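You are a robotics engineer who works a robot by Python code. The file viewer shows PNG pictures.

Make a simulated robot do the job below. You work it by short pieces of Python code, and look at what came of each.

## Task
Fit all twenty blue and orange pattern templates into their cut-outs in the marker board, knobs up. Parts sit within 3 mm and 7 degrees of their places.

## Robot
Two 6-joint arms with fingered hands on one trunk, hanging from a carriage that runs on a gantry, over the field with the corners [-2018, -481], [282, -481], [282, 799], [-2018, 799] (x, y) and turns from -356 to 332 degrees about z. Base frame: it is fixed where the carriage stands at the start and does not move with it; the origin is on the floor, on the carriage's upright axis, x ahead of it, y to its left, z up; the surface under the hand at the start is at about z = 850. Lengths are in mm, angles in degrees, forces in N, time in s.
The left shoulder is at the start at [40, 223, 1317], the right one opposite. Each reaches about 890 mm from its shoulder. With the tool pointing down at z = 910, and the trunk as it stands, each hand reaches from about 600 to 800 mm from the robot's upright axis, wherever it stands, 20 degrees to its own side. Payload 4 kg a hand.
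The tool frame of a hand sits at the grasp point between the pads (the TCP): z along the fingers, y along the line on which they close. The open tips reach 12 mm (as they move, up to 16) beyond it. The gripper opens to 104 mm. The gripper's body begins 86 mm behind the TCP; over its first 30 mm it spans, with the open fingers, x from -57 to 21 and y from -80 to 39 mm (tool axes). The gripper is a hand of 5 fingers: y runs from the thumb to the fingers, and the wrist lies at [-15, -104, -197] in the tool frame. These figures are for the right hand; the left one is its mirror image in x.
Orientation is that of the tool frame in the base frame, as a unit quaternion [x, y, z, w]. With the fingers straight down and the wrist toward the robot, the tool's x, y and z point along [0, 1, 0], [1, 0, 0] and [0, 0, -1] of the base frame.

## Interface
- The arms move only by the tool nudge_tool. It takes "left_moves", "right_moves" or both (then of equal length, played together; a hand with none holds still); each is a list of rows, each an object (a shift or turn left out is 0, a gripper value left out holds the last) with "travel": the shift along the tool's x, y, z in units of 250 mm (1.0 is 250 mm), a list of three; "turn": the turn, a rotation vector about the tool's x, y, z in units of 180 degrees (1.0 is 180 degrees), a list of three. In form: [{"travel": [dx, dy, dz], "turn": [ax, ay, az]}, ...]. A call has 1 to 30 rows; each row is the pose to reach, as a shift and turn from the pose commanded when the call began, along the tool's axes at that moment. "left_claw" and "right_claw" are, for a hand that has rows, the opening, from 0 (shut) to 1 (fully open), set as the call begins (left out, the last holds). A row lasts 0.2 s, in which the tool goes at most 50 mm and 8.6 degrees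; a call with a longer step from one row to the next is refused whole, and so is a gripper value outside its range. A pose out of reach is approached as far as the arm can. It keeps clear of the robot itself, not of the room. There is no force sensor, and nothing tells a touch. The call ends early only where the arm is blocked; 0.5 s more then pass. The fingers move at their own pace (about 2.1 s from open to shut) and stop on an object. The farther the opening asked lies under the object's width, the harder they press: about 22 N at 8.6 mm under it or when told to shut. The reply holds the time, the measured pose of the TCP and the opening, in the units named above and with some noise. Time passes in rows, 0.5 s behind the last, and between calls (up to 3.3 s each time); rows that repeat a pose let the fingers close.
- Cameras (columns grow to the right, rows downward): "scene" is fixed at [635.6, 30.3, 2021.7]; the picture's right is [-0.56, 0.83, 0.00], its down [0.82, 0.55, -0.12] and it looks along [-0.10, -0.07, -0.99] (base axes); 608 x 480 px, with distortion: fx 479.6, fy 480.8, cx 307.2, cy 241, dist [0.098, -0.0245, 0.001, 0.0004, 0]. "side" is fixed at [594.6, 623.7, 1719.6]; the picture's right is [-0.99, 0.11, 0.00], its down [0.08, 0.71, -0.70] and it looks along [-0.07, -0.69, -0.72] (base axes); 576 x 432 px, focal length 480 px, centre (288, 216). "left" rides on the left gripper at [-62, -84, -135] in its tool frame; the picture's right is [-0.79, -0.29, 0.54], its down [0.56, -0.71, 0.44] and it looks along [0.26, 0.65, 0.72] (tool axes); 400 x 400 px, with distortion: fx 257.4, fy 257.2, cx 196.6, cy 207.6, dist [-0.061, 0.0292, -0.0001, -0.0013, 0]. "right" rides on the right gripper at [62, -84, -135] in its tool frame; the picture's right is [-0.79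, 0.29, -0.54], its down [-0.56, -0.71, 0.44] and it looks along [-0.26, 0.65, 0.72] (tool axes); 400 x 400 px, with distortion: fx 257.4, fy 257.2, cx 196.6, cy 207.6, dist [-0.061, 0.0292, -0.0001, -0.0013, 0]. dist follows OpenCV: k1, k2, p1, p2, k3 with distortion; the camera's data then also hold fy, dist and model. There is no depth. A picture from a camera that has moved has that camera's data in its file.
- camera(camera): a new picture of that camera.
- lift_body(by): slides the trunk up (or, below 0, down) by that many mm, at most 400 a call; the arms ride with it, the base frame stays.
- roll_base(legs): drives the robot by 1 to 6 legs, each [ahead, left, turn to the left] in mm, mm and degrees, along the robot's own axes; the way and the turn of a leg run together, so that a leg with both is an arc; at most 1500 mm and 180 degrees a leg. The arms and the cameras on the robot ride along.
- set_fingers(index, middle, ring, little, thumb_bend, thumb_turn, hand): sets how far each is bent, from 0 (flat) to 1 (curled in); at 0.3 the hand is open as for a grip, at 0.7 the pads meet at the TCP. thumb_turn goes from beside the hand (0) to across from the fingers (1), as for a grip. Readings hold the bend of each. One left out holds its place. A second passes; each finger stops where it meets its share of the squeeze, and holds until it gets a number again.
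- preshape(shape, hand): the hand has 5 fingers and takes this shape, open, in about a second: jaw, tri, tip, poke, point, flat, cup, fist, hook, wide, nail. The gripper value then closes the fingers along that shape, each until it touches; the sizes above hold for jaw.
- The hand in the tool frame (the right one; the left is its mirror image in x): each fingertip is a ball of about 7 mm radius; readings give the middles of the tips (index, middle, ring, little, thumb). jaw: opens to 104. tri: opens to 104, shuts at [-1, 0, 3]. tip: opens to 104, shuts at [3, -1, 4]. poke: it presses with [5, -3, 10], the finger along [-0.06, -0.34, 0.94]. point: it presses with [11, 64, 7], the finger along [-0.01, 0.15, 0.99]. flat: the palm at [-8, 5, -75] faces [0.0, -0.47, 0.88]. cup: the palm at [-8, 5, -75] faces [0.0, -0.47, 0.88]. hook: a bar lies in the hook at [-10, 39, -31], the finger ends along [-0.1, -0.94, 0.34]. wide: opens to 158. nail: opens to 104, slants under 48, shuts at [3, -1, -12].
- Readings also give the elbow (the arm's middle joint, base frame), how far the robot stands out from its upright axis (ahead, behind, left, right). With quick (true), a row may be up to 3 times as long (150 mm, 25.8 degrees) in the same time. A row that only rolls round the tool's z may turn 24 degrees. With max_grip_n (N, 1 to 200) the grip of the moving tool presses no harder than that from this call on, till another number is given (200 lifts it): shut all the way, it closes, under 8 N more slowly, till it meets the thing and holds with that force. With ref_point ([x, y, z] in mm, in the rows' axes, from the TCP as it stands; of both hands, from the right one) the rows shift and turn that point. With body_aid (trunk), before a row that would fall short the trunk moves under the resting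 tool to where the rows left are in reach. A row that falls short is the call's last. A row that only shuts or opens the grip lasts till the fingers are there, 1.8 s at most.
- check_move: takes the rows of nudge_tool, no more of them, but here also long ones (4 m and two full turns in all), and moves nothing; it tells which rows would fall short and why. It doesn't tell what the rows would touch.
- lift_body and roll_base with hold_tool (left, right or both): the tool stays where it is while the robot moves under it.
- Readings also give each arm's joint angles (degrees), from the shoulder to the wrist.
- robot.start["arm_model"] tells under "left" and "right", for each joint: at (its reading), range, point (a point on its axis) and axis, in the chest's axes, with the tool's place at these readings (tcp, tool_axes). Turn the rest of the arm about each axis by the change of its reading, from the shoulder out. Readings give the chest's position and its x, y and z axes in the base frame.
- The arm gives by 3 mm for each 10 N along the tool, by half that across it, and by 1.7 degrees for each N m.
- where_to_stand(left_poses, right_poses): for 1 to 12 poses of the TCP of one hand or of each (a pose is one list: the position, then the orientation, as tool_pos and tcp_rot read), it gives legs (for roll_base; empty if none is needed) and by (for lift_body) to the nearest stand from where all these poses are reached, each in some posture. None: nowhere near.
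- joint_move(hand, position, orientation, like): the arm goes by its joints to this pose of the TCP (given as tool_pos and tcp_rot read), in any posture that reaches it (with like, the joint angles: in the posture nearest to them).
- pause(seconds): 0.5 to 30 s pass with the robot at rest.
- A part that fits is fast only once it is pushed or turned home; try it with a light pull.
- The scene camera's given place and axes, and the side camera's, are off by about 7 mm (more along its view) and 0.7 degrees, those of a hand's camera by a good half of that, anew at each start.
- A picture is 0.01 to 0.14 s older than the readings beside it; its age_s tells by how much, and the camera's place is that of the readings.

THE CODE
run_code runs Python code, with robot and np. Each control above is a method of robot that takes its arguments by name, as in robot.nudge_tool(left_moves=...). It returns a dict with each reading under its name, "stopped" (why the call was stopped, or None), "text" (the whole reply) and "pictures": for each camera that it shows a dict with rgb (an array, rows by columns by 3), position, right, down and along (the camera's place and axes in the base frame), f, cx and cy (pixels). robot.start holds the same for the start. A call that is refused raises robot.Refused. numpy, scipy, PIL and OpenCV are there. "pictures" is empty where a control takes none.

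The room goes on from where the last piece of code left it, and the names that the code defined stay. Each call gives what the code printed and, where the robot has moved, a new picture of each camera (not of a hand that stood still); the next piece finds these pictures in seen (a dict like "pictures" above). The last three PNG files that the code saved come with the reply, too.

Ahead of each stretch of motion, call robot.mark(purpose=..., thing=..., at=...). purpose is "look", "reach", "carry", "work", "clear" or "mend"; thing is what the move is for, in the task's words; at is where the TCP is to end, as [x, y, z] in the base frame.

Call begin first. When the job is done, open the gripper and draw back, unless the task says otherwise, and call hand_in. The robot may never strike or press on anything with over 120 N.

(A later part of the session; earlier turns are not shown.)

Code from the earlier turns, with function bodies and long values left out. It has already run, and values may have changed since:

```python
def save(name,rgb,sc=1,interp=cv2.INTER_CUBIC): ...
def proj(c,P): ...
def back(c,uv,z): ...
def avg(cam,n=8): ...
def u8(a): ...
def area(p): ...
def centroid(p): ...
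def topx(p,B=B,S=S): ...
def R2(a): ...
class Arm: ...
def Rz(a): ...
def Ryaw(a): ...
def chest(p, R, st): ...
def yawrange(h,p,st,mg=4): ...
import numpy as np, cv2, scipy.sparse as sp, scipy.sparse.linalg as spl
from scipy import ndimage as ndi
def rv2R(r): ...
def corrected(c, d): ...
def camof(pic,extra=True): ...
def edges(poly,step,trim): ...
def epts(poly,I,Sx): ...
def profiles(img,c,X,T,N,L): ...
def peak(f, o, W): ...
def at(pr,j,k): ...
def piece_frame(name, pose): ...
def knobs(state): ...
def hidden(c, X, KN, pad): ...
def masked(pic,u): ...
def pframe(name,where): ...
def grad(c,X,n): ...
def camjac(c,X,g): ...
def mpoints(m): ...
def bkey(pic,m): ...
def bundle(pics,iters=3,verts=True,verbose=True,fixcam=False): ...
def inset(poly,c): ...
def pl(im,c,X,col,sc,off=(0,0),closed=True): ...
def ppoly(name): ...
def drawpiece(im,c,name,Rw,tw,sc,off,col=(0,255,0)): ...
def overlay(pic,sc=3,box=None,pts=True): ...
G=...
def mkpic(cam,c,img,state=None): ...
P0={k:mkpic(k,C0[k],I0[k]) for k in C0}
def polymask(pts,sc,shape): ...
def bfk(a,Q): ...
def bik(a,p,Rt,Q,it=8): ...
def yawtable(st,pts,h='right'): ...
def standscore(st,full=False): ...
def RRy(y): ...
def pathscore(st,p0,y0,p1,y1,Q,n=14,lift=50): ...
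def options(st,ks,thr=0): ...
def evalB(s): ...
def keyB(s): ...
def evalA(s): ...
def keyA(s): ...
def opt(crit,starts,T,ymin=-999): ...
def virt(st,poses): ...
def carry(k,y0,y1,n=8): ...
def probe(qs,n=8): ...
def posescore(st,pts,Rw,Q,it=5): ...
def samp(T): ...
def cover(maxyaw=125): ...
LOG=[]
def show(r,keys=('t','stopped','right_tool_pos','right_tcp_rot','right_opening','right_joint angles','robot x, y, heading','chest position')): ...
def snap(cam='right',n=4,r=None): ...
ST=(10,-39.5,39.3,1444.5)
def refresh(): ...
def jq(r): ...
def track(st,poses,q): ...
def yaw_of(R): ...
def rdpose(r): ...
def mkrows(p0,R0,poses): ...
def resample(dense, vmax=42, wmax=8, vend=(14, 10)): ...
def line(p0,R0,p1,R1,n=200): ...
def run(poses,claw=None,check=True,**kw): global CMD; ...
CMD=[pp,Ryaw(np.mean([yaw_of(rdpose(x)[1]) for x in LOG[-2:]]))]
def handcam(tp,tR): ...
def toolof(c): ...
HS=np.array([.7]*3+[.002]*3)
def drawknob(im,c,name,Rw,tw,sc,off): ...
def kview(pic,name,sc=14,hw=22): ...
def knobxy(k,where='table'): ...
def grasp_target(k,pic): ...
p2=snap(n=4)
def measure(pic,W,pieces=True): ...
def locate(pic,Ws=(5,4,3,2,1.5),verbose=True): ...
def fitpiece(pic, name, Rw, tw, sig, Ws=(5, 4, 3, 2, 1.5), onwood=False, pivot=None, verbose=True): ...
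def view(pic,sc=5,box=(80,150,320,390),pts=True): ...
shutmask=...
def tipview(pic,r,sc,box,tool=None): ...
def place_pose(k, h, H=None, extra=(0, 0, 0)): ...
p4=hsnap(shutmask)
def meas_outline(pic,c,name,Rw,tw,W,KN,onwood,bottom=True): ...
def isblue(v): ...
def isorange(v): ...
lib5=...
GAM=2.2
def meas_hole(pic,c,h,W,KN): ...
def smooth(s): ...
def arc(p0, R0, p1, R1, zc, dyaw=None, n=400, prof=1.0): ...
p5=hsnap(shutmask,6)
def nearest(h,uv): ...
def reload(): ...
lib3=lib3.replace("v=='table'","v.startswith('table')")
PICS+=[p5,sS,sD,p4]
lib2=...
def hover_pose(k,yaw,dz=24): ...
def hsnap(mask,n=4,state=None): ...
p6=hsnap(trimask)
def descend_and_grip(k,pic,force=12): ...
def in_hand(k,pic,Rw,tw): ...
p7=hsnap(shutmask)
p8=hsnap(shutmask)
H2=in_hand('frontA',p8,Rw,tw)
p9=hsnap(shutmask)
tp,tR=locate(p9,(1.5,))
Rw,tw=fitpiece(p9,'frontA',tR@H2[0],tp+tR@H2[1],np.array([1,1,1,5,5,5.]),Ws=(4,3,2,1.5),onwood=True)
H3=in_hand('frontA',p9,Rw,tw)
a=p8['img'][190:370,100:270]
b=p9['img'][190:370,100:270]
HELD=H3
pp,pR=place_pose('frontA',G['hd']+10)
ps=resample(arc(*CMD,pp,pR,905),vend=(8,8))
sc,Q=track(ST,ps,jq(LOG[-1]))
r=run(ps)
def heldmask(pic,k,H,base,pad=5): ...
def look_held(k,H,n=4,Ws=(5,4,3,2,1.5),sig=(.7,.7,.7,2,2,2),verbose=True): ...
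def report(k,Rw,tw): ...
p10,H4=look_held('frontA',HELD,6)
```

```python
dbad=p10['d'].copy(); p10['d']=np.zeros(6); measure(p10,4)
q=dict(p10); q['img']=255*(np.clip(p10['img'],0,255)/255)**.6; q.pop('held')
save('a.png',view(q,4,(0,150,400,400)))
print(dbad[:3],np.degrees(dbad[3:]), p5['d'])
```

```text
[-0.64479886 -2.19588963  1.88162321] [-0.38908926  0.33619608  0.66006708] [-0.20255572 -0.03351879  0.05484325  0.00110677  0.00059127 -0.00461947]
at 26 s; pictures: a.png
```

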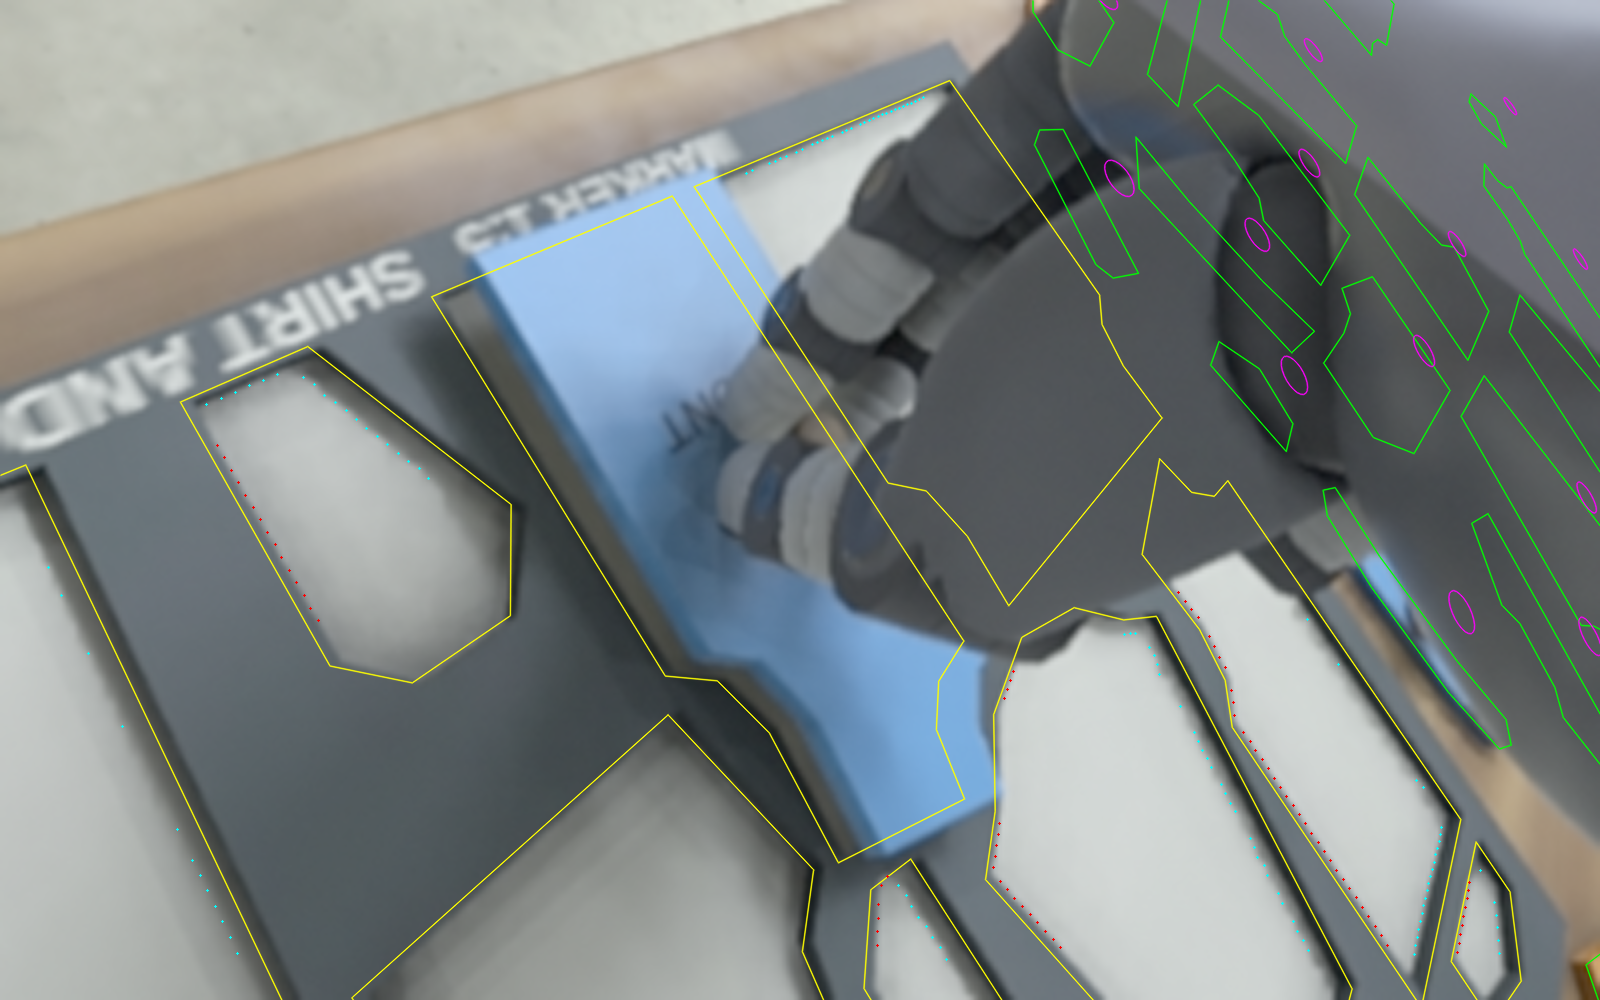

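```python
lib6=r'''
def meas_hole(pic,c,h,W,KN):
    poly=G['H'][h]; dist=np.linalg.norm(c['position']-np.r_[G['cen'][h],G['zt']]); px=dist/c['f']; hand=pic['cam'] in('left','right'); outer=h=='outer'
    I,Sx=edges(poly,4. if outer else max(2.,2*px),max(2,2*px)); p,t,n=epts(poly,I,Sx); z=np.zeros((len(p),1))
    Xt=np.c_[p,z+G['zt']+G['hf']+G['hd']]; Xf=Xt-[0,0,G['hd']]; T=np.c_[t,z]; N=np.c_[n,z]
    u,ni,o,pr,ok=profiles(pic['img'],c,Xt,T,N,W+4); band=-((proj(c,Xf)-u)*ni).sum(1); k=10 if hand else 6
    wid=((proj(c,Xt+N*3)-u)*ni).sum(1)   # pixels over 3 mm
    if outer:
        x,g,o2,j=peak(pr[...,0]-.6*pr[...,2],o,W); vi=at(pr,j,-k); vo=at(pr,j,k)
        ok&=o2&(g>5)&(band>.3)&(vi[:,2]>=vi[:,0])&(vi.max(1)<115)&(vo[:,0]>1.25*vo[:,2])&(vo[:,1]>.7*vo[:,0])
        far=np.zeros(len(p),bool); w=np.full(len(p),.6)
    else:
        rim=band>(3. if hand else 99); far=(band>0)&~rim
        if far.any():
            u2,ni2,_,pr2,ok2=profiles(pic['img'],c,Xf[far],T[far],N[far],W+4); u[far]=u2; pr[far]=pr2; ok[far]=ok2
        lum=pr.mean(2); sg=np.where(rim,1.,-1.)[:,None]
        x0,g,o2,j=peak(sg*np.log(np.maximum(lum,0)+25),o,W)
        lin=sg*(np.maximum(lum,0)/255)**GAM; lin=np.where(np.abs(o[None]-x0[:,None])<2.6,lin,np.where(o[None]<x0[:,None],at(lin,j,-10)[:,None],at(lin,j,10)[:,None]))
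        x,_,o3,j=peak(lin,o,W+1.5)
        vi=at(pr,j,-k); vo=at(pr,j,k); li=vi.mean(1); lo=vo.mean(1); neutral=(np.ptp(vo,axis=1)<.3*lo+6)&(vo[:,2]>=vo[:,0]-2)
        okn=(g>.07)&(li>1.5*lo)&(li>45)&(np.ptp(vi,axis=1)<.2*li+3)&(lo<110)
        lw=at(pr,j,-7).mean(1); lt=at(pr,j,7).mean(1)
        okr=(g>.035)&(lt>1.25*lw)&(lt<110)&(lo<1.25*lt)&(W<=3)&(wid>2.2)
        ok&=o2&o3&(np.abs(x-x0)<1.4)&neutral&np.where(rim,okr,okn)
        if hand: ok&=~(far&(px<1.1))
        w=np.where(far,.6,np.where(rim,.6,1.))
    um=u+ni*x[:,None]; ok&=~masked(pic,um)&~hidden(c,Xt,KN,2*px)
    return dict(kind='hole',name=h,I=I[ok],S=Sx[ok],far=far[ok],u=um[ok],n=ni[ok],w=w[ok],rim=(band>3)[ok])
'''
def reload():
    for s in(lib2,lib3,lib5,lib6): exec(s,globals())
lib3=lib3[:lib3.index('def hsnap')]+lib3[lib3.index('def view'):]
lib3=lib3.replace("if q[2]<20 or np.hypot(q[0],q[1])>1.6*q[2]+60: continue\n        m=meas_hole","if h!='outer' and (q[2]<20 or np.hypot(q[0],q[1])>1.6*q[2]+60): continue\n        m=meas_hole")
reload()
cS=camof(P0['scene']); zT=G['zt']+G['hf']+G['hd']
oc=back(cS,np.array([[360,177],[745,437],[541,722],[147,455]])/3+[0,40]-.33,zT)[:,:2]
if area(oc)<0: oc=oc[::-1]
print(oc.round(1)); G['H']['outer']=oc; G['Hp']['outer']=oc.copy(); G['cen']['outer']=centroid(oc)
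p10['d']=np.zeros(6); tp,tR=locate(p10,(6,4,3,2,1.5))
p10['sig']=HS; PICS.append(p10)
for i,W in enumerate((2.5,1.5,1.5)):
    for p in PICS: measure(p,W)
    bundle(PICS,3,verbose=i==2)
for p in PICS:
    if p['cam']=='right': print(p['d'][:3].round(2),np.degrees(p['d'][3:]).round(2))
print(G['H']['outer'].round(1))
for p in(p5,p10):
    c=camof(p); E={}
    for m in p['ms']:
        if m['kind']=='hole':
            e=((m['u']-proj(c,mpoints(m)[0]))*m['n']).sum(1)
            for a,b in zip(e,m['rim']): E.setdefault('outer' if m['name']=='outer' else bool(b),[]).append(a)
    print({k:(len(v),round(float(np.median(v)),2),round(float(np.std(v)),2)) for k,v in E.items()})
q=dict(p10); q['img']=255*(np.clip(p10['img'],0,255)/255)**.6; q.pop('held')
save('a.png',view(q,4,(0,150,400,400)))
```

```text
[[ 773.2 -631.7]
 [ 773.3 -248.2]
 [ 491.8 -247. ]
 [ 491.  -632.1]]
 located: n 208 mad 0.28 tool [ 551.27 -398.51  885.95] yaw 120.23 tilt [ 1.29 -2.03] minus cmd [-0.33 -1.27 -0.98] -0.13
tips [[0.5, 0.4], [0.6, 0.6], [-0.8, 0.1], [0.2, -0.2]]
{'zt': '851.85+-0.63', 'hf': '4.55+-0.12', 'hd': '4.79+-0.11', 'th': '4.00+-0.01', 'cl': '1.16+-0.05'}
scene [-0.98  4.01  1.92] [ 0.01 -0.14 -0.32] +- [1.  1.2 1.1]
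side [0.89 2.58 0.05] [-0.03  0.12  0.05] +- [1.  0.7 1.1]
right [-1.42  1.43  4.59] [-0.24  0.08  0.32] +- [0.3 0.3 0.6]
left [-1.15  0.19 -0.2 ] [-0.06 -0.13 -0.05] +- [2.4 2.2 3.3]
('scene', 'hole') 2831 mad 0.07 bias [-0.21 -0.23]
('scene', 'o') 304 mad 0.08 bias [-0.04  0.  ]
('scene', 'b') 1554 mad 0.06 bias [-0.11  0.  ]
('side', 'hole') 1707 mad 0.15 bias [-0.14 -0.15]
('side', 'o') 655 mad 0.12 bias [0.1 0. ]
('side', 'b') 1434 mad 0.10 bias [0.05 0.  ]
('right', 'hole') 2014 mad 0.10 bias [-0.14 -0.39]
('right', 'b') 2089 mad 0.07 bias [0.13 0.  ]
('right', 'o') 371 mad 0.14 bias [0.17 0.  ]
('left', 'o') 15 mad 0.08 bias [0.19 0.  ]
('left', 'b') 6 mad 0.04 bias [0.13 0.  ]
[-0.11 -0.12  0.89] [0.08 0.08 0.  ]
[-0.6   0.21  0.34] [0.06 0.05 0.01]
[-0.26 -0.75 -0.28] [ 0.04  0.12 -0.12]
[ 0.35 -0.87 -0.14] [-0.12 -0.16  0.06]
[ 0.44 -0.14 -0.19] [-0.1  -0.14  0.1 ]
[ 0.24 -0.4   0.43] [ 0.01  0.06 -0.3 ]
[-0.03  0.43 -0.77] [-0.06 -0.1   0.13]
[0.17 0.83 0.34] [ 0.16 -0.   -0.01]
[-0.67  0.05 -0.53] [-0.01  0.06  0.15]
[[ 776.4 -633.5]
 [ 775.8 -248.4]
 [ 488.8 -248.6]
 [ 489.6 -634. ]]
{False: (160, -0.13, 0.1), True: (62, -0.03, 0.07), 'outer': (43, -0.22, 0.13)}
{False: (116, -0.12, 0.08), True: (64, -0.02, 0.13), 'outer': (41, -0.21, 0.08)}
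at 26 s; pictures: a.png
```

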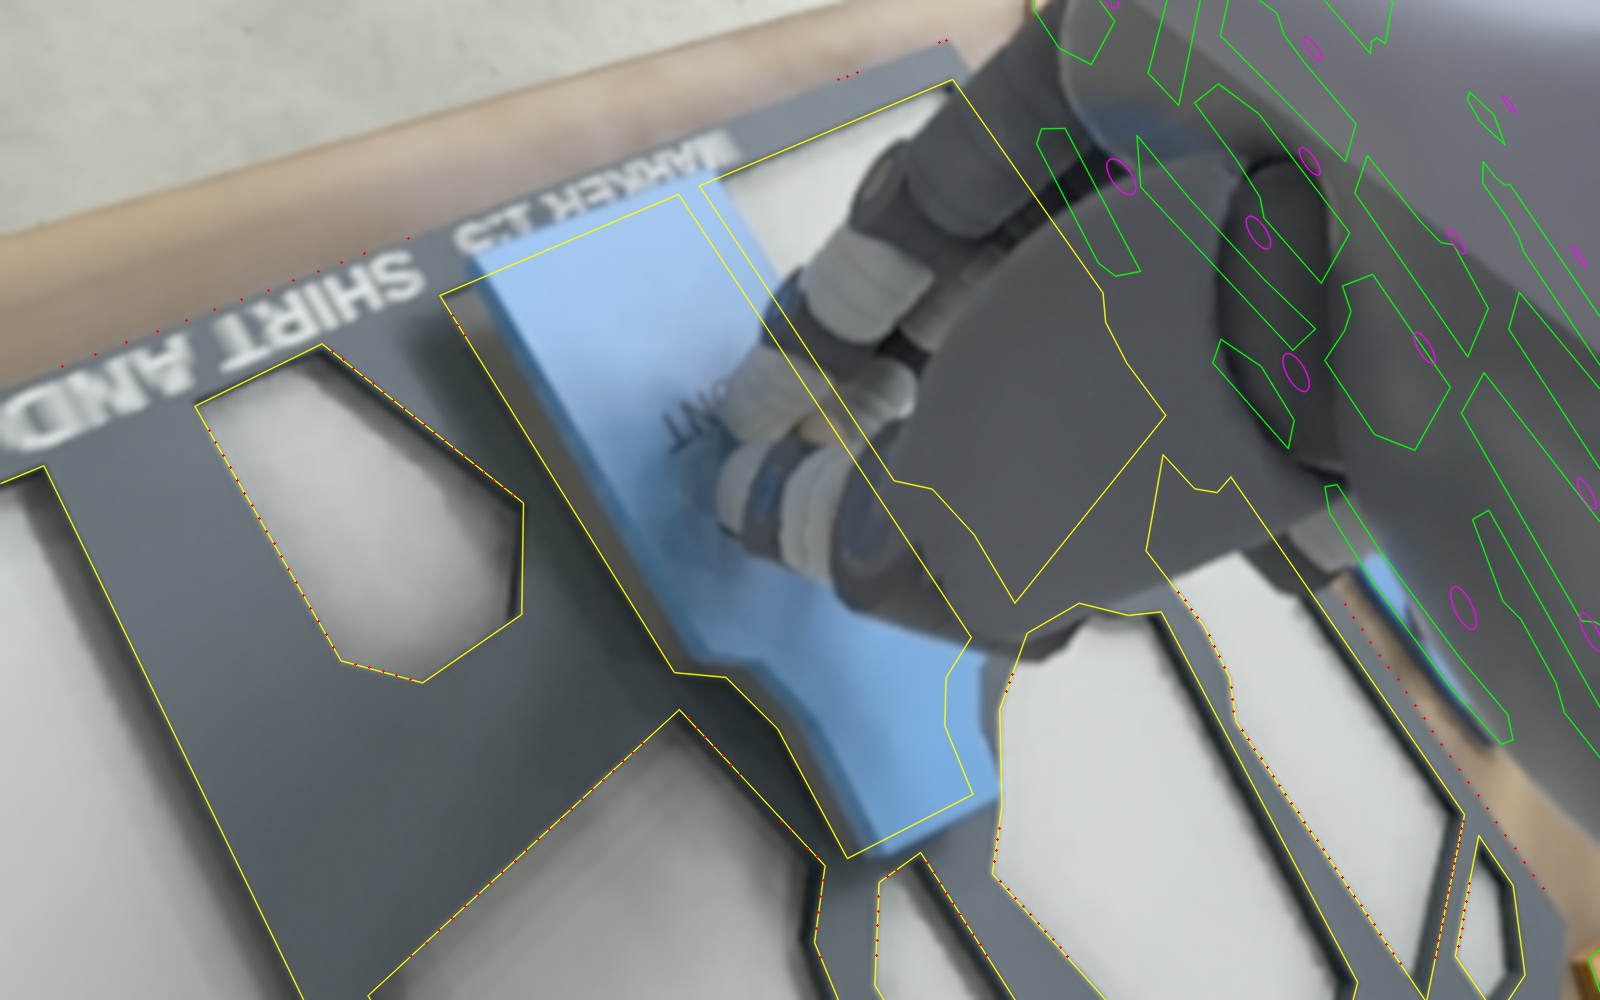

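```python
lib5=lib5.replace("&(v[:,2]>70)","&(v[:,2]>45)").replace("&(v[:,0]>80)","&(v[:,0]>55)").replace("ok&=o1&(g>7)","ok&=o1&(g>4)").replace("(info>40)&(rms<.09*info+4)","(info>25)&(rms<.07*info+2.5)").replace("w=np.clip(info/170,.4,1)","w=np.clip(info/170,.3,1)*np.clip(.035*info/np.maximum(rms,1),.4,1)")
lib3=lib3.replace("s=.3*max(1,W/2); w=1/s/np.sqrt(1+(e/(1.5*s))**2)","s=.25*max(1,W/2); w=m['w']/s/np.sqrt(1+(e/(1.2*s))**2)")
reload()
def refit(pic,k,H,sig=(.3,.3,.3,.7,.7,.7),Ws=(3,2,1.5,1.5),onwood=False):
    tp,tR=toolof(camof(pic)); m=pic['mask']; pic['mask']=shutmask
    Rw,tw=fitpiece(pic,k,tR@H[0],tp+tR@H[1],np.array(sig,float),Ws=Ws,onwood=onwood); pic['mask']=m
    Hn=in_hand(k,pic,Rw,tw)
    if not onwood: report(k,Rw,tw)
    return Hn
locate(p9,(1.5,)); H3=refit(p9,'frontA',H3,onwood=True)
H4=refit(p10,'frontA',H3,(.5,.5,.5,2,2,2))
a=p9['img'][190:370,100:270]; b=p10['img'][190:370,100:270]
save('b.png',u8(np.hstack([a,b,128+2*(a-b)])),3)
q=dict(p10); q['img']=255*(np.clip(p10['img'],0,255)/255)**.6
save('a.png',view(q,6,(90,170,290,380)))
```

```text
located: n 279 mad 0.08 tool [613.25  81.67 901.56] yaw 44.16 tilt [-0.09 -0.15] minus cmd [ 0.71  0.34 -0.89] 0.16
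 piece frontA n 126 mad 0.07 moved [-0.21  0.1   0.24] [-0.06  0.03  0.  ] sd [0.05 0.09 0.1 ] [0.14 0.17 0.11]
 knob base in tool [-3.65 -0.68 12.02] tilt in tool [0.23 2.12] turn in tool -120.34
 piece frontA n 111 mad 0.14 moved [ 0.29  0.54 -0.53] [-1.77  1.21 -0.85] sd [0.1  0.07 0.11] [0.15 0.21 0.15]
 knob base in tool [-3.85 -0.53 12.55] tilt in tool [-1.72  3.02] turn in tool -121.25
 off [-0.44 -1.39] turn -1.00 worst corner 2.57 underside over floor 12.12..15.98
at 26 s; pictures: b.png, a.png
```

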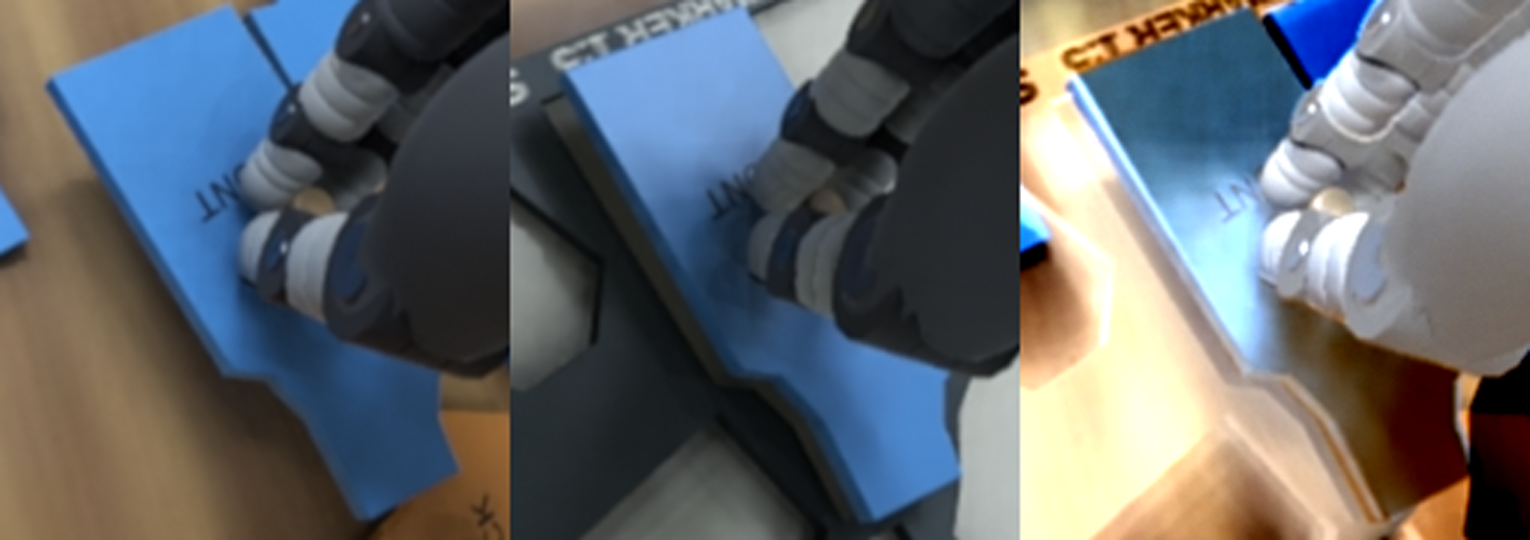

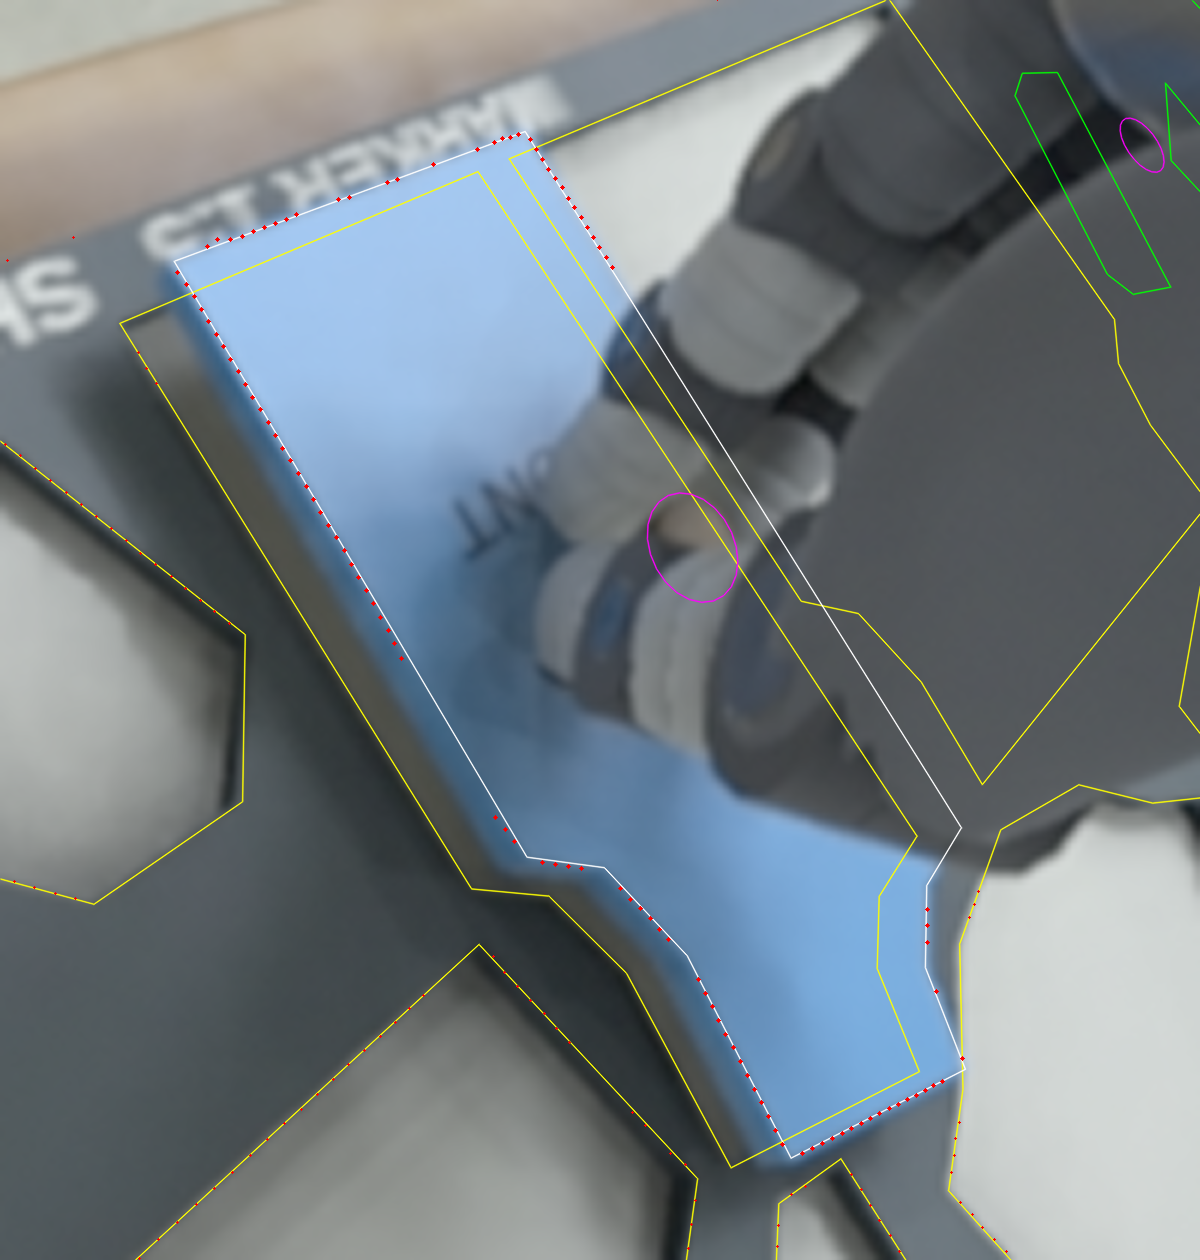

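```python
def servo(k,pic,H,h,extra=(0,0,0)):
    tp,tR=toolof(camof(pic)); pp,pR=place_pose(k,h,H,np.array(extra,float))
    return pic['cmd'][0]+pp-tp,pR@tR.T@pic['cmd'][1]
def look_held(k,H,n=4,Ws=(5,3,2,1.5),sig=(.5,.5,.5,2,2,2),prev=None):
    pic=hsnap(shutmask,n); pic['mask']=heldmask(pic,k,H,shutmask)
    if prev is not None: pic['d']=prev['d'].copy()
    locate(pic,Ws)
    return pic,refit(pic,k,H,sig,Ws=(5,3,2,1.5))
def bview(pic,sc=6,box=(90,170,290,380)):
    q=dict(pic); q['img']=255*(np.clip(pic['img'],0,255)/255)**.65; return view(q,sc,box)
tp_,tR_=servo('frontA',p10,H4,G['hd']+1.5)
r=run([(tp_+[0,0,3],tR_),(tp_,tR_)],check=False)
p11,H5=look_held('frontA',H4,prev=p10)
save('a.png',bview(p11))
```

```text
t 27.1 rows 2 tcp [ 551.8 -396.8  879.2] yaw 121.3 err [ 0.1 -0.4  0.1] [-0.34 -0.09 -0.17] open 3.5 stopped None
 located: n 227 mad 0.14 tool [ 552.62 -396.8   879.3 ] yaw 121.31 tilt [ 0.04 -3.31] minus cmd [ 0.91 -0.38  0.19] -0.12
 piece frontA n 103 mad 0.09 moved [ 0.13  0.04 -0.06] [0.18 0.18 0.06] sd [0.1  0.09 0.14] [0.22 0.22 0.14]
 knob base in tool [-3.97 -0.52 12.61] tilt in tool [-1.78  2.77] turn in tool -121.19
 off [1.2  0.45] turn 0.08 worst corner 1.33 underside over floor 6.26..6.54
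at 27 s; pictures: scene, right, side, a.png
```

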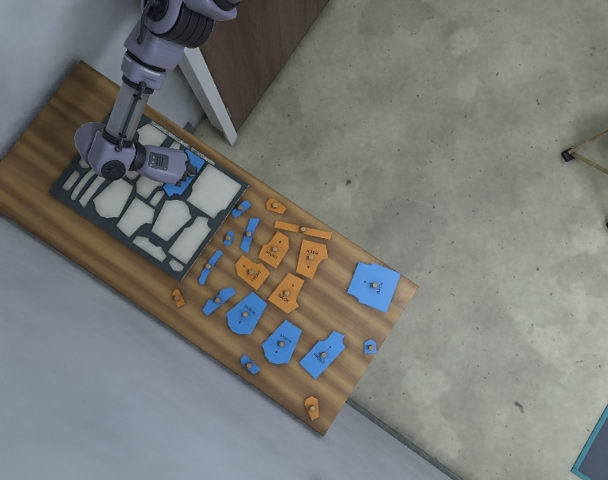

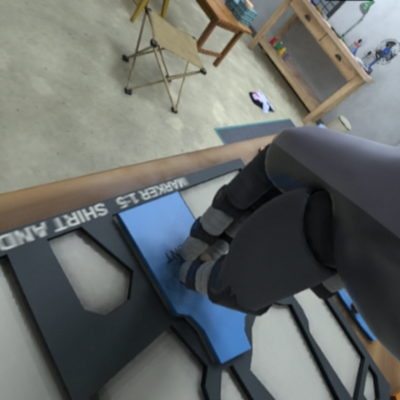

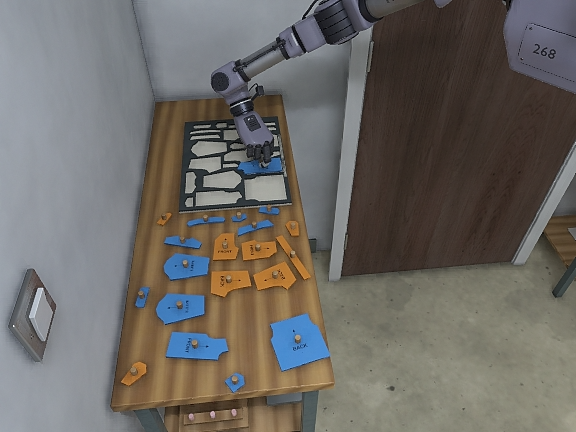

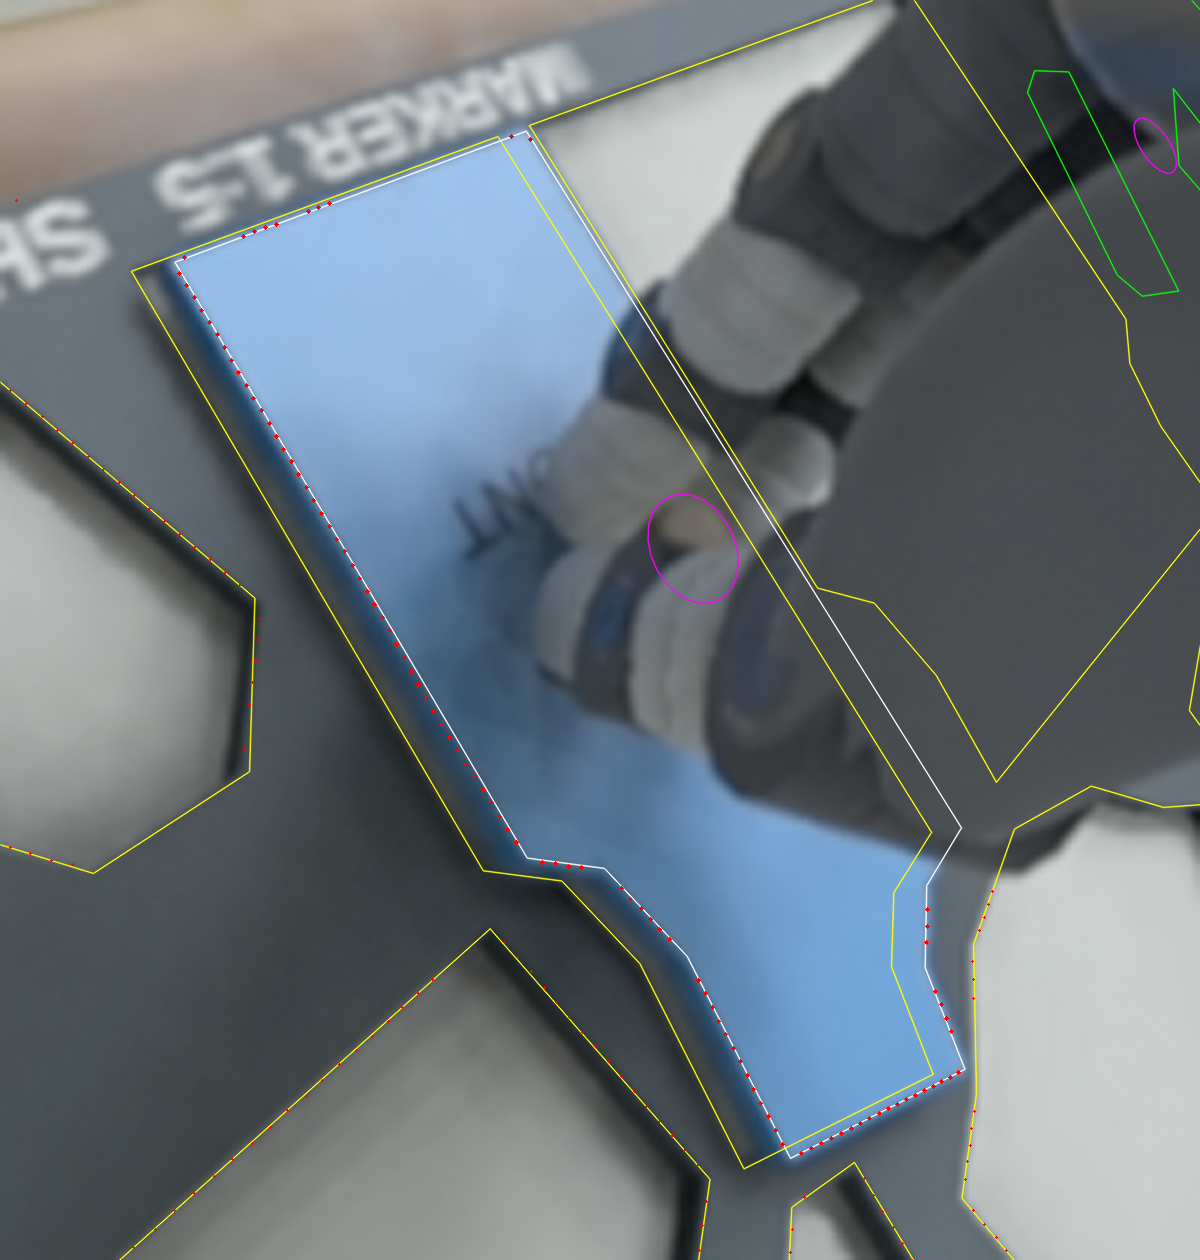

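```python
a,R_=servo('frontA',p11,H5,G['hd']+1.0); b,_=servo('frontA',p11,H5,-.3)
r=run([(a,R_),(a+(b-a)*.4,R_),(b,R_)],check=False)
p12,H6=look_held('frontA',H5,prev=p11)
save('a.png',bview(p12))
```

```text
t 28.0 rows 3 tcp [ 550.1 -397.1  874.4] yaw 121.4 err [-0.4 -0.2  2. ] [-0.34  0.14  0.05] open 3.6 stopped None
 located: n 224 mad 0.14 tool [ 550.63 -397.26  874.25] yaw 121.35 tilt [ 0.04 -3.25] minus cmd [ 0.15 -0.41  1.85] -0.01
 piece frontA n 100 mad 0.10 moved [-0.02 -0.13  0.44] [-0.25  0.12  0.14] sd [0.08 0.11 0.13] [0.18 0.19 0.17]
 knob base in tool [-3.86 -0.62 12.16] tilt in tool [-2.01  2.92] turn in tool -121.06
 off [-0.84 -0.22] turn 0.26 worst corner 1.06 underside over floor 1.46..2.16
at 28 s; pictures: scene, right, side, a.png
```

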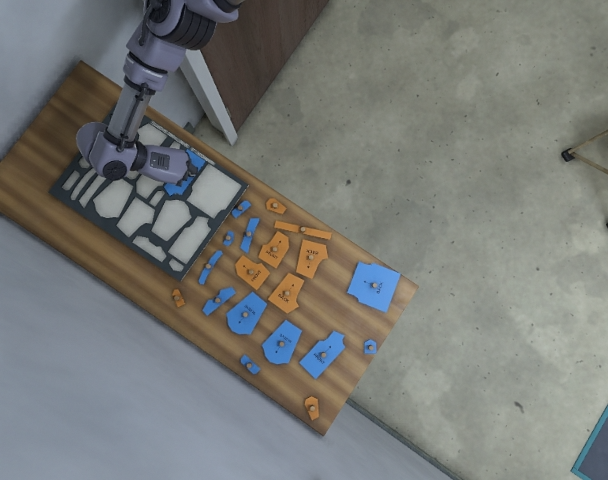

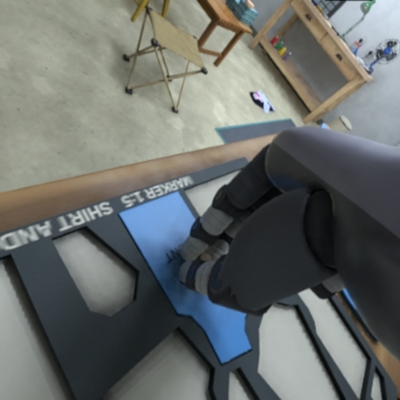

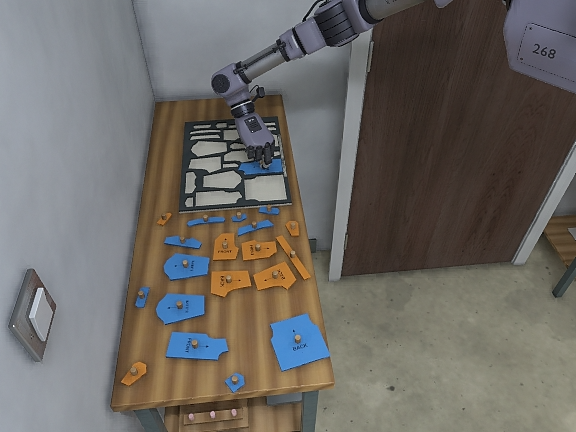

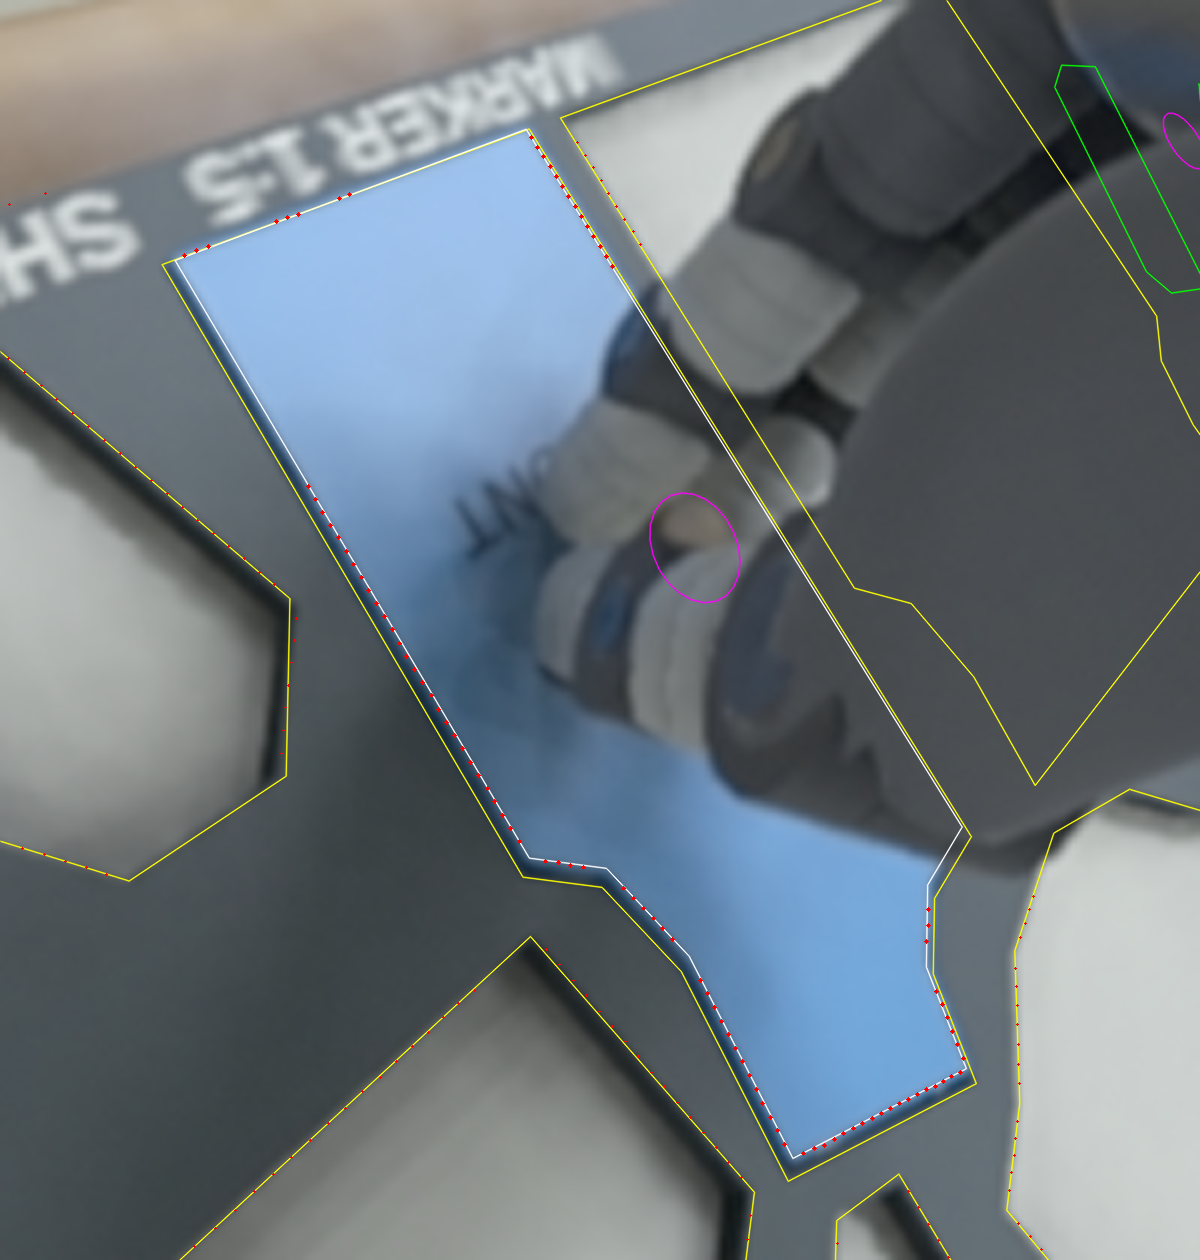

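```python
def wallprof(pic,X,zs):
    c=camof(pic); q=proj(c,X[:,None,:]+np.array([0,0,1.])*zs[None,:,None]).astype(np.float32)
    return cv2.remap(pic['img'],q[...,0],q[...,1],cv2.INTER_CUBIC).mean(0)
zs=np.arange(2,-9.1,-.5); print(zs)
for pic,h in((p12,'opock2'),(p12,'oback2'),(p12,'ofront2'),(p5,'front2'),(p12,'sleeve1'),(p5,'opock2')):
    c=camof(pic); poly=G['H'][h]; I,Sx=edges(poly,2,5); p,t,n=epts(poly,I,Sx); X=np.c_[p,np.full(len(p),G['zt']+G['hf']+G['hd'])]
    u=proj(c,X); ut=proj(c,X+np.c_[t,0*Sx])-u; ut/=np.linalg.norm(ut,axis=1)[:,None]; dz=proj(c,X-[0,0,1])-u; sc=np.abs(dz[:,0]*ut[:,1]-dz[:,1]*ut[:,0])
    ok=(((c['position'][:2]-p)*n).sum(1)<0)&(sc>.8)&~masked(pic,u)&(u>8).all(1)&(u<390).all(1)
    if ok.sum()>3: print(h,ok.sum(),'px/mm %.2f'%sc[ok].mean(),wallprof(pic,X[ok],zs).mean(1).round(0).astype(int))
for pic,k in((p6,'back'),(p7,'back'),(p6,'frontA'),(p2,'back')):
    c=camof(pic); poly=ppoly(k); I,Sx=edges(poly,2,5); p,t,n=epts(poly,I,Sx); Rw,tw=pframe(k,'table'); X=np.c_[p,0*Sx+G['th']]@Rw.T+tw; t=t@Rw[:2,:2].T; n=n@Rw[:2,:2].T
    u=proj(c,X); ut=proj(c,X+np.c_[t,0*Sx])-u; ut/=np.linalg.norm(ut,axis=1)[:,None]; dz=proj(c,X-[0,0,1])-u; sc=np.abs(dz[:,0]*ut[:,1]-dz[:,1]*ut[:,0])
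    ok=(((c['position'][:2]-X[:,:2])*n).sum(1)>0)&(sc>.5)&~masked(pic,u)&(u>8).all(1)&(u<390).all(1)
    if ok.sum()>3: w=wallprof(pic,X[ok],zs); print(k,ok.sum(),'px/mm %.2f'%sc[ok].mean(),'\n',w[:,0].round(0).astype(int),'\n',w[:,2].round(0).astype(int))
```

```text
[ 2.   1.5  1.   0.5  0.  -0.5 -1.  -1.5 -2.  -2.5 -3.  -3.5 -4.  -4.5
 -5.  -5.5 -6.  -6.5 -7.  -7.5 -8.  -8.5 -9. ]
opock2 16 px/mm 0.85 [72 71 67 61 52 40 29 21 16 14 14 16 19 25 32 38 42 45 47 49 51 54 57]
ofront2 16 px/mm 0.87 [50 49 46 41 34 27 20 16 13 13 13 14 18 24 31 37 42 45 47 49 52 55 59]
front2 5 px/mm 0.84 [ 71  71  69  64  55  43  30  21  14  10  11  15  21  30  40  51  60  67
  75  82  92 102 113]
sleeve1 34 px/mm 0.99 [ 69  69  68  62  51  38  26  18  14  12  10  12  21  36  54  70  85  99
 114 130 145 156 164]
frontA 41 px/mm 0.66 
 [81 80 77 71 62 51 41 33 28 27 30 36 45 54 63 70 76 81 84 87 89 91 92] 
 [209 203 192 178 159 138 117  96  80  67  60  56  56  57  59  60  61  61
  61  61  61  62  62]
at 28 s; pictures: none, as the robot has not moved
```

```python
for pic in(p9,p4):
    k,Rw,tw,_=pic['held']; c=camof(pic); poly=ppoly(k); I,Sx=edges(poly,2,5); p,t,n=epts(poly,I,Sx); X=np.c_[p,0*Sx+G['th']]@Rw.T+tw; t=t@Rw[:2,:2].T; n=n@Rw[:2,:2].T
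    u=proj(c,X); ut=proj(c,X+np.c_[t,0*Sx])-u; ut/=np.linalg.norm(ut,axis=1)[:,None]; dz=proj(c,X-[0,0,1])-u; sc=np.abs(dz[:,0]*ut[:,1]-dz[:,1]*ut[:,0])
    ok=(((c['position'][:2]-X[:,:2])*n).sum(1)>0)&(sc>.5)&(u[:,1]<245)
    if pic is p9: w=wallprof(pic,X[ok],zs); print(k,ok.sum(),'px/mm %.2f'%sc[ok].mean(),'\n',(255*(w[:,0]/255)**2.2).round(0).astype(int),'\n',(255*(w[:,2]/255)**2.2).round(0).astype(int))
robot.mark(purpose='work',thing='blue FRONT template',at=[float(a) for a in CMD[0]-[0,0,2.5]])
r=run([(CMD[0]-[0,0,2.5],CMD[1])],check=False); print(np.array(r['right_fingertips'])[[0,1,4]].tolist())
p13,H7=look_held('frontA',H6,prev=p12)
a=p12['img'][190:370,100:270]; b=p13['img'][190:370,100:270]
save('b.png',u8(np.hstack([a,b,128+3*(a-b)])),3)
```

```text
frontA 9 px/mm 0.79 
 [23 22 20 16 12  8  5  4  4  5  7 11 16 25 35 46 55 61 64 65 66 66 65] 
 [193 186 170 148 123  98  79  65  56  50  46  44  43  43  43  42  40  37
  34  31  29  28  27]
t 28.6 rows 1 tcp [ 550.6 -397.5  874.1] yaw 121.3 err [ 0.1 -0.6  4.2] [-0.35  0.15 -0.09] open 3.9 stopped None
[[5.8, 3.9, 3.7], [-10.7, 8.9, 4.9], [0.0, -9.7, 2.0]]
 located: n 223 mad 0.14 tool [ 551.05 -397.65  873.89] yaw 121.36 tilt [ 0.06 -3.22] minus cmd [ 0.58 -0.79  3.99] 0.01
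 piece frontA n 99 mad 0.12 moved [-0.28  0.27  0.42] [-0.07  0.09  0.11] sd [0.09 0.12 0.13] [0.18 0.2  0.18]
 knob base in tool [-3.75 -0.22 11.76] tilt in tool [-2.13  2.92] turn in tool -120.96
 off [-0.73 -0.36] turn 0.38 worst corner 1.15 underside over floor 1.37..2.37
at 29 s; pictures: scene, side, b.png
```

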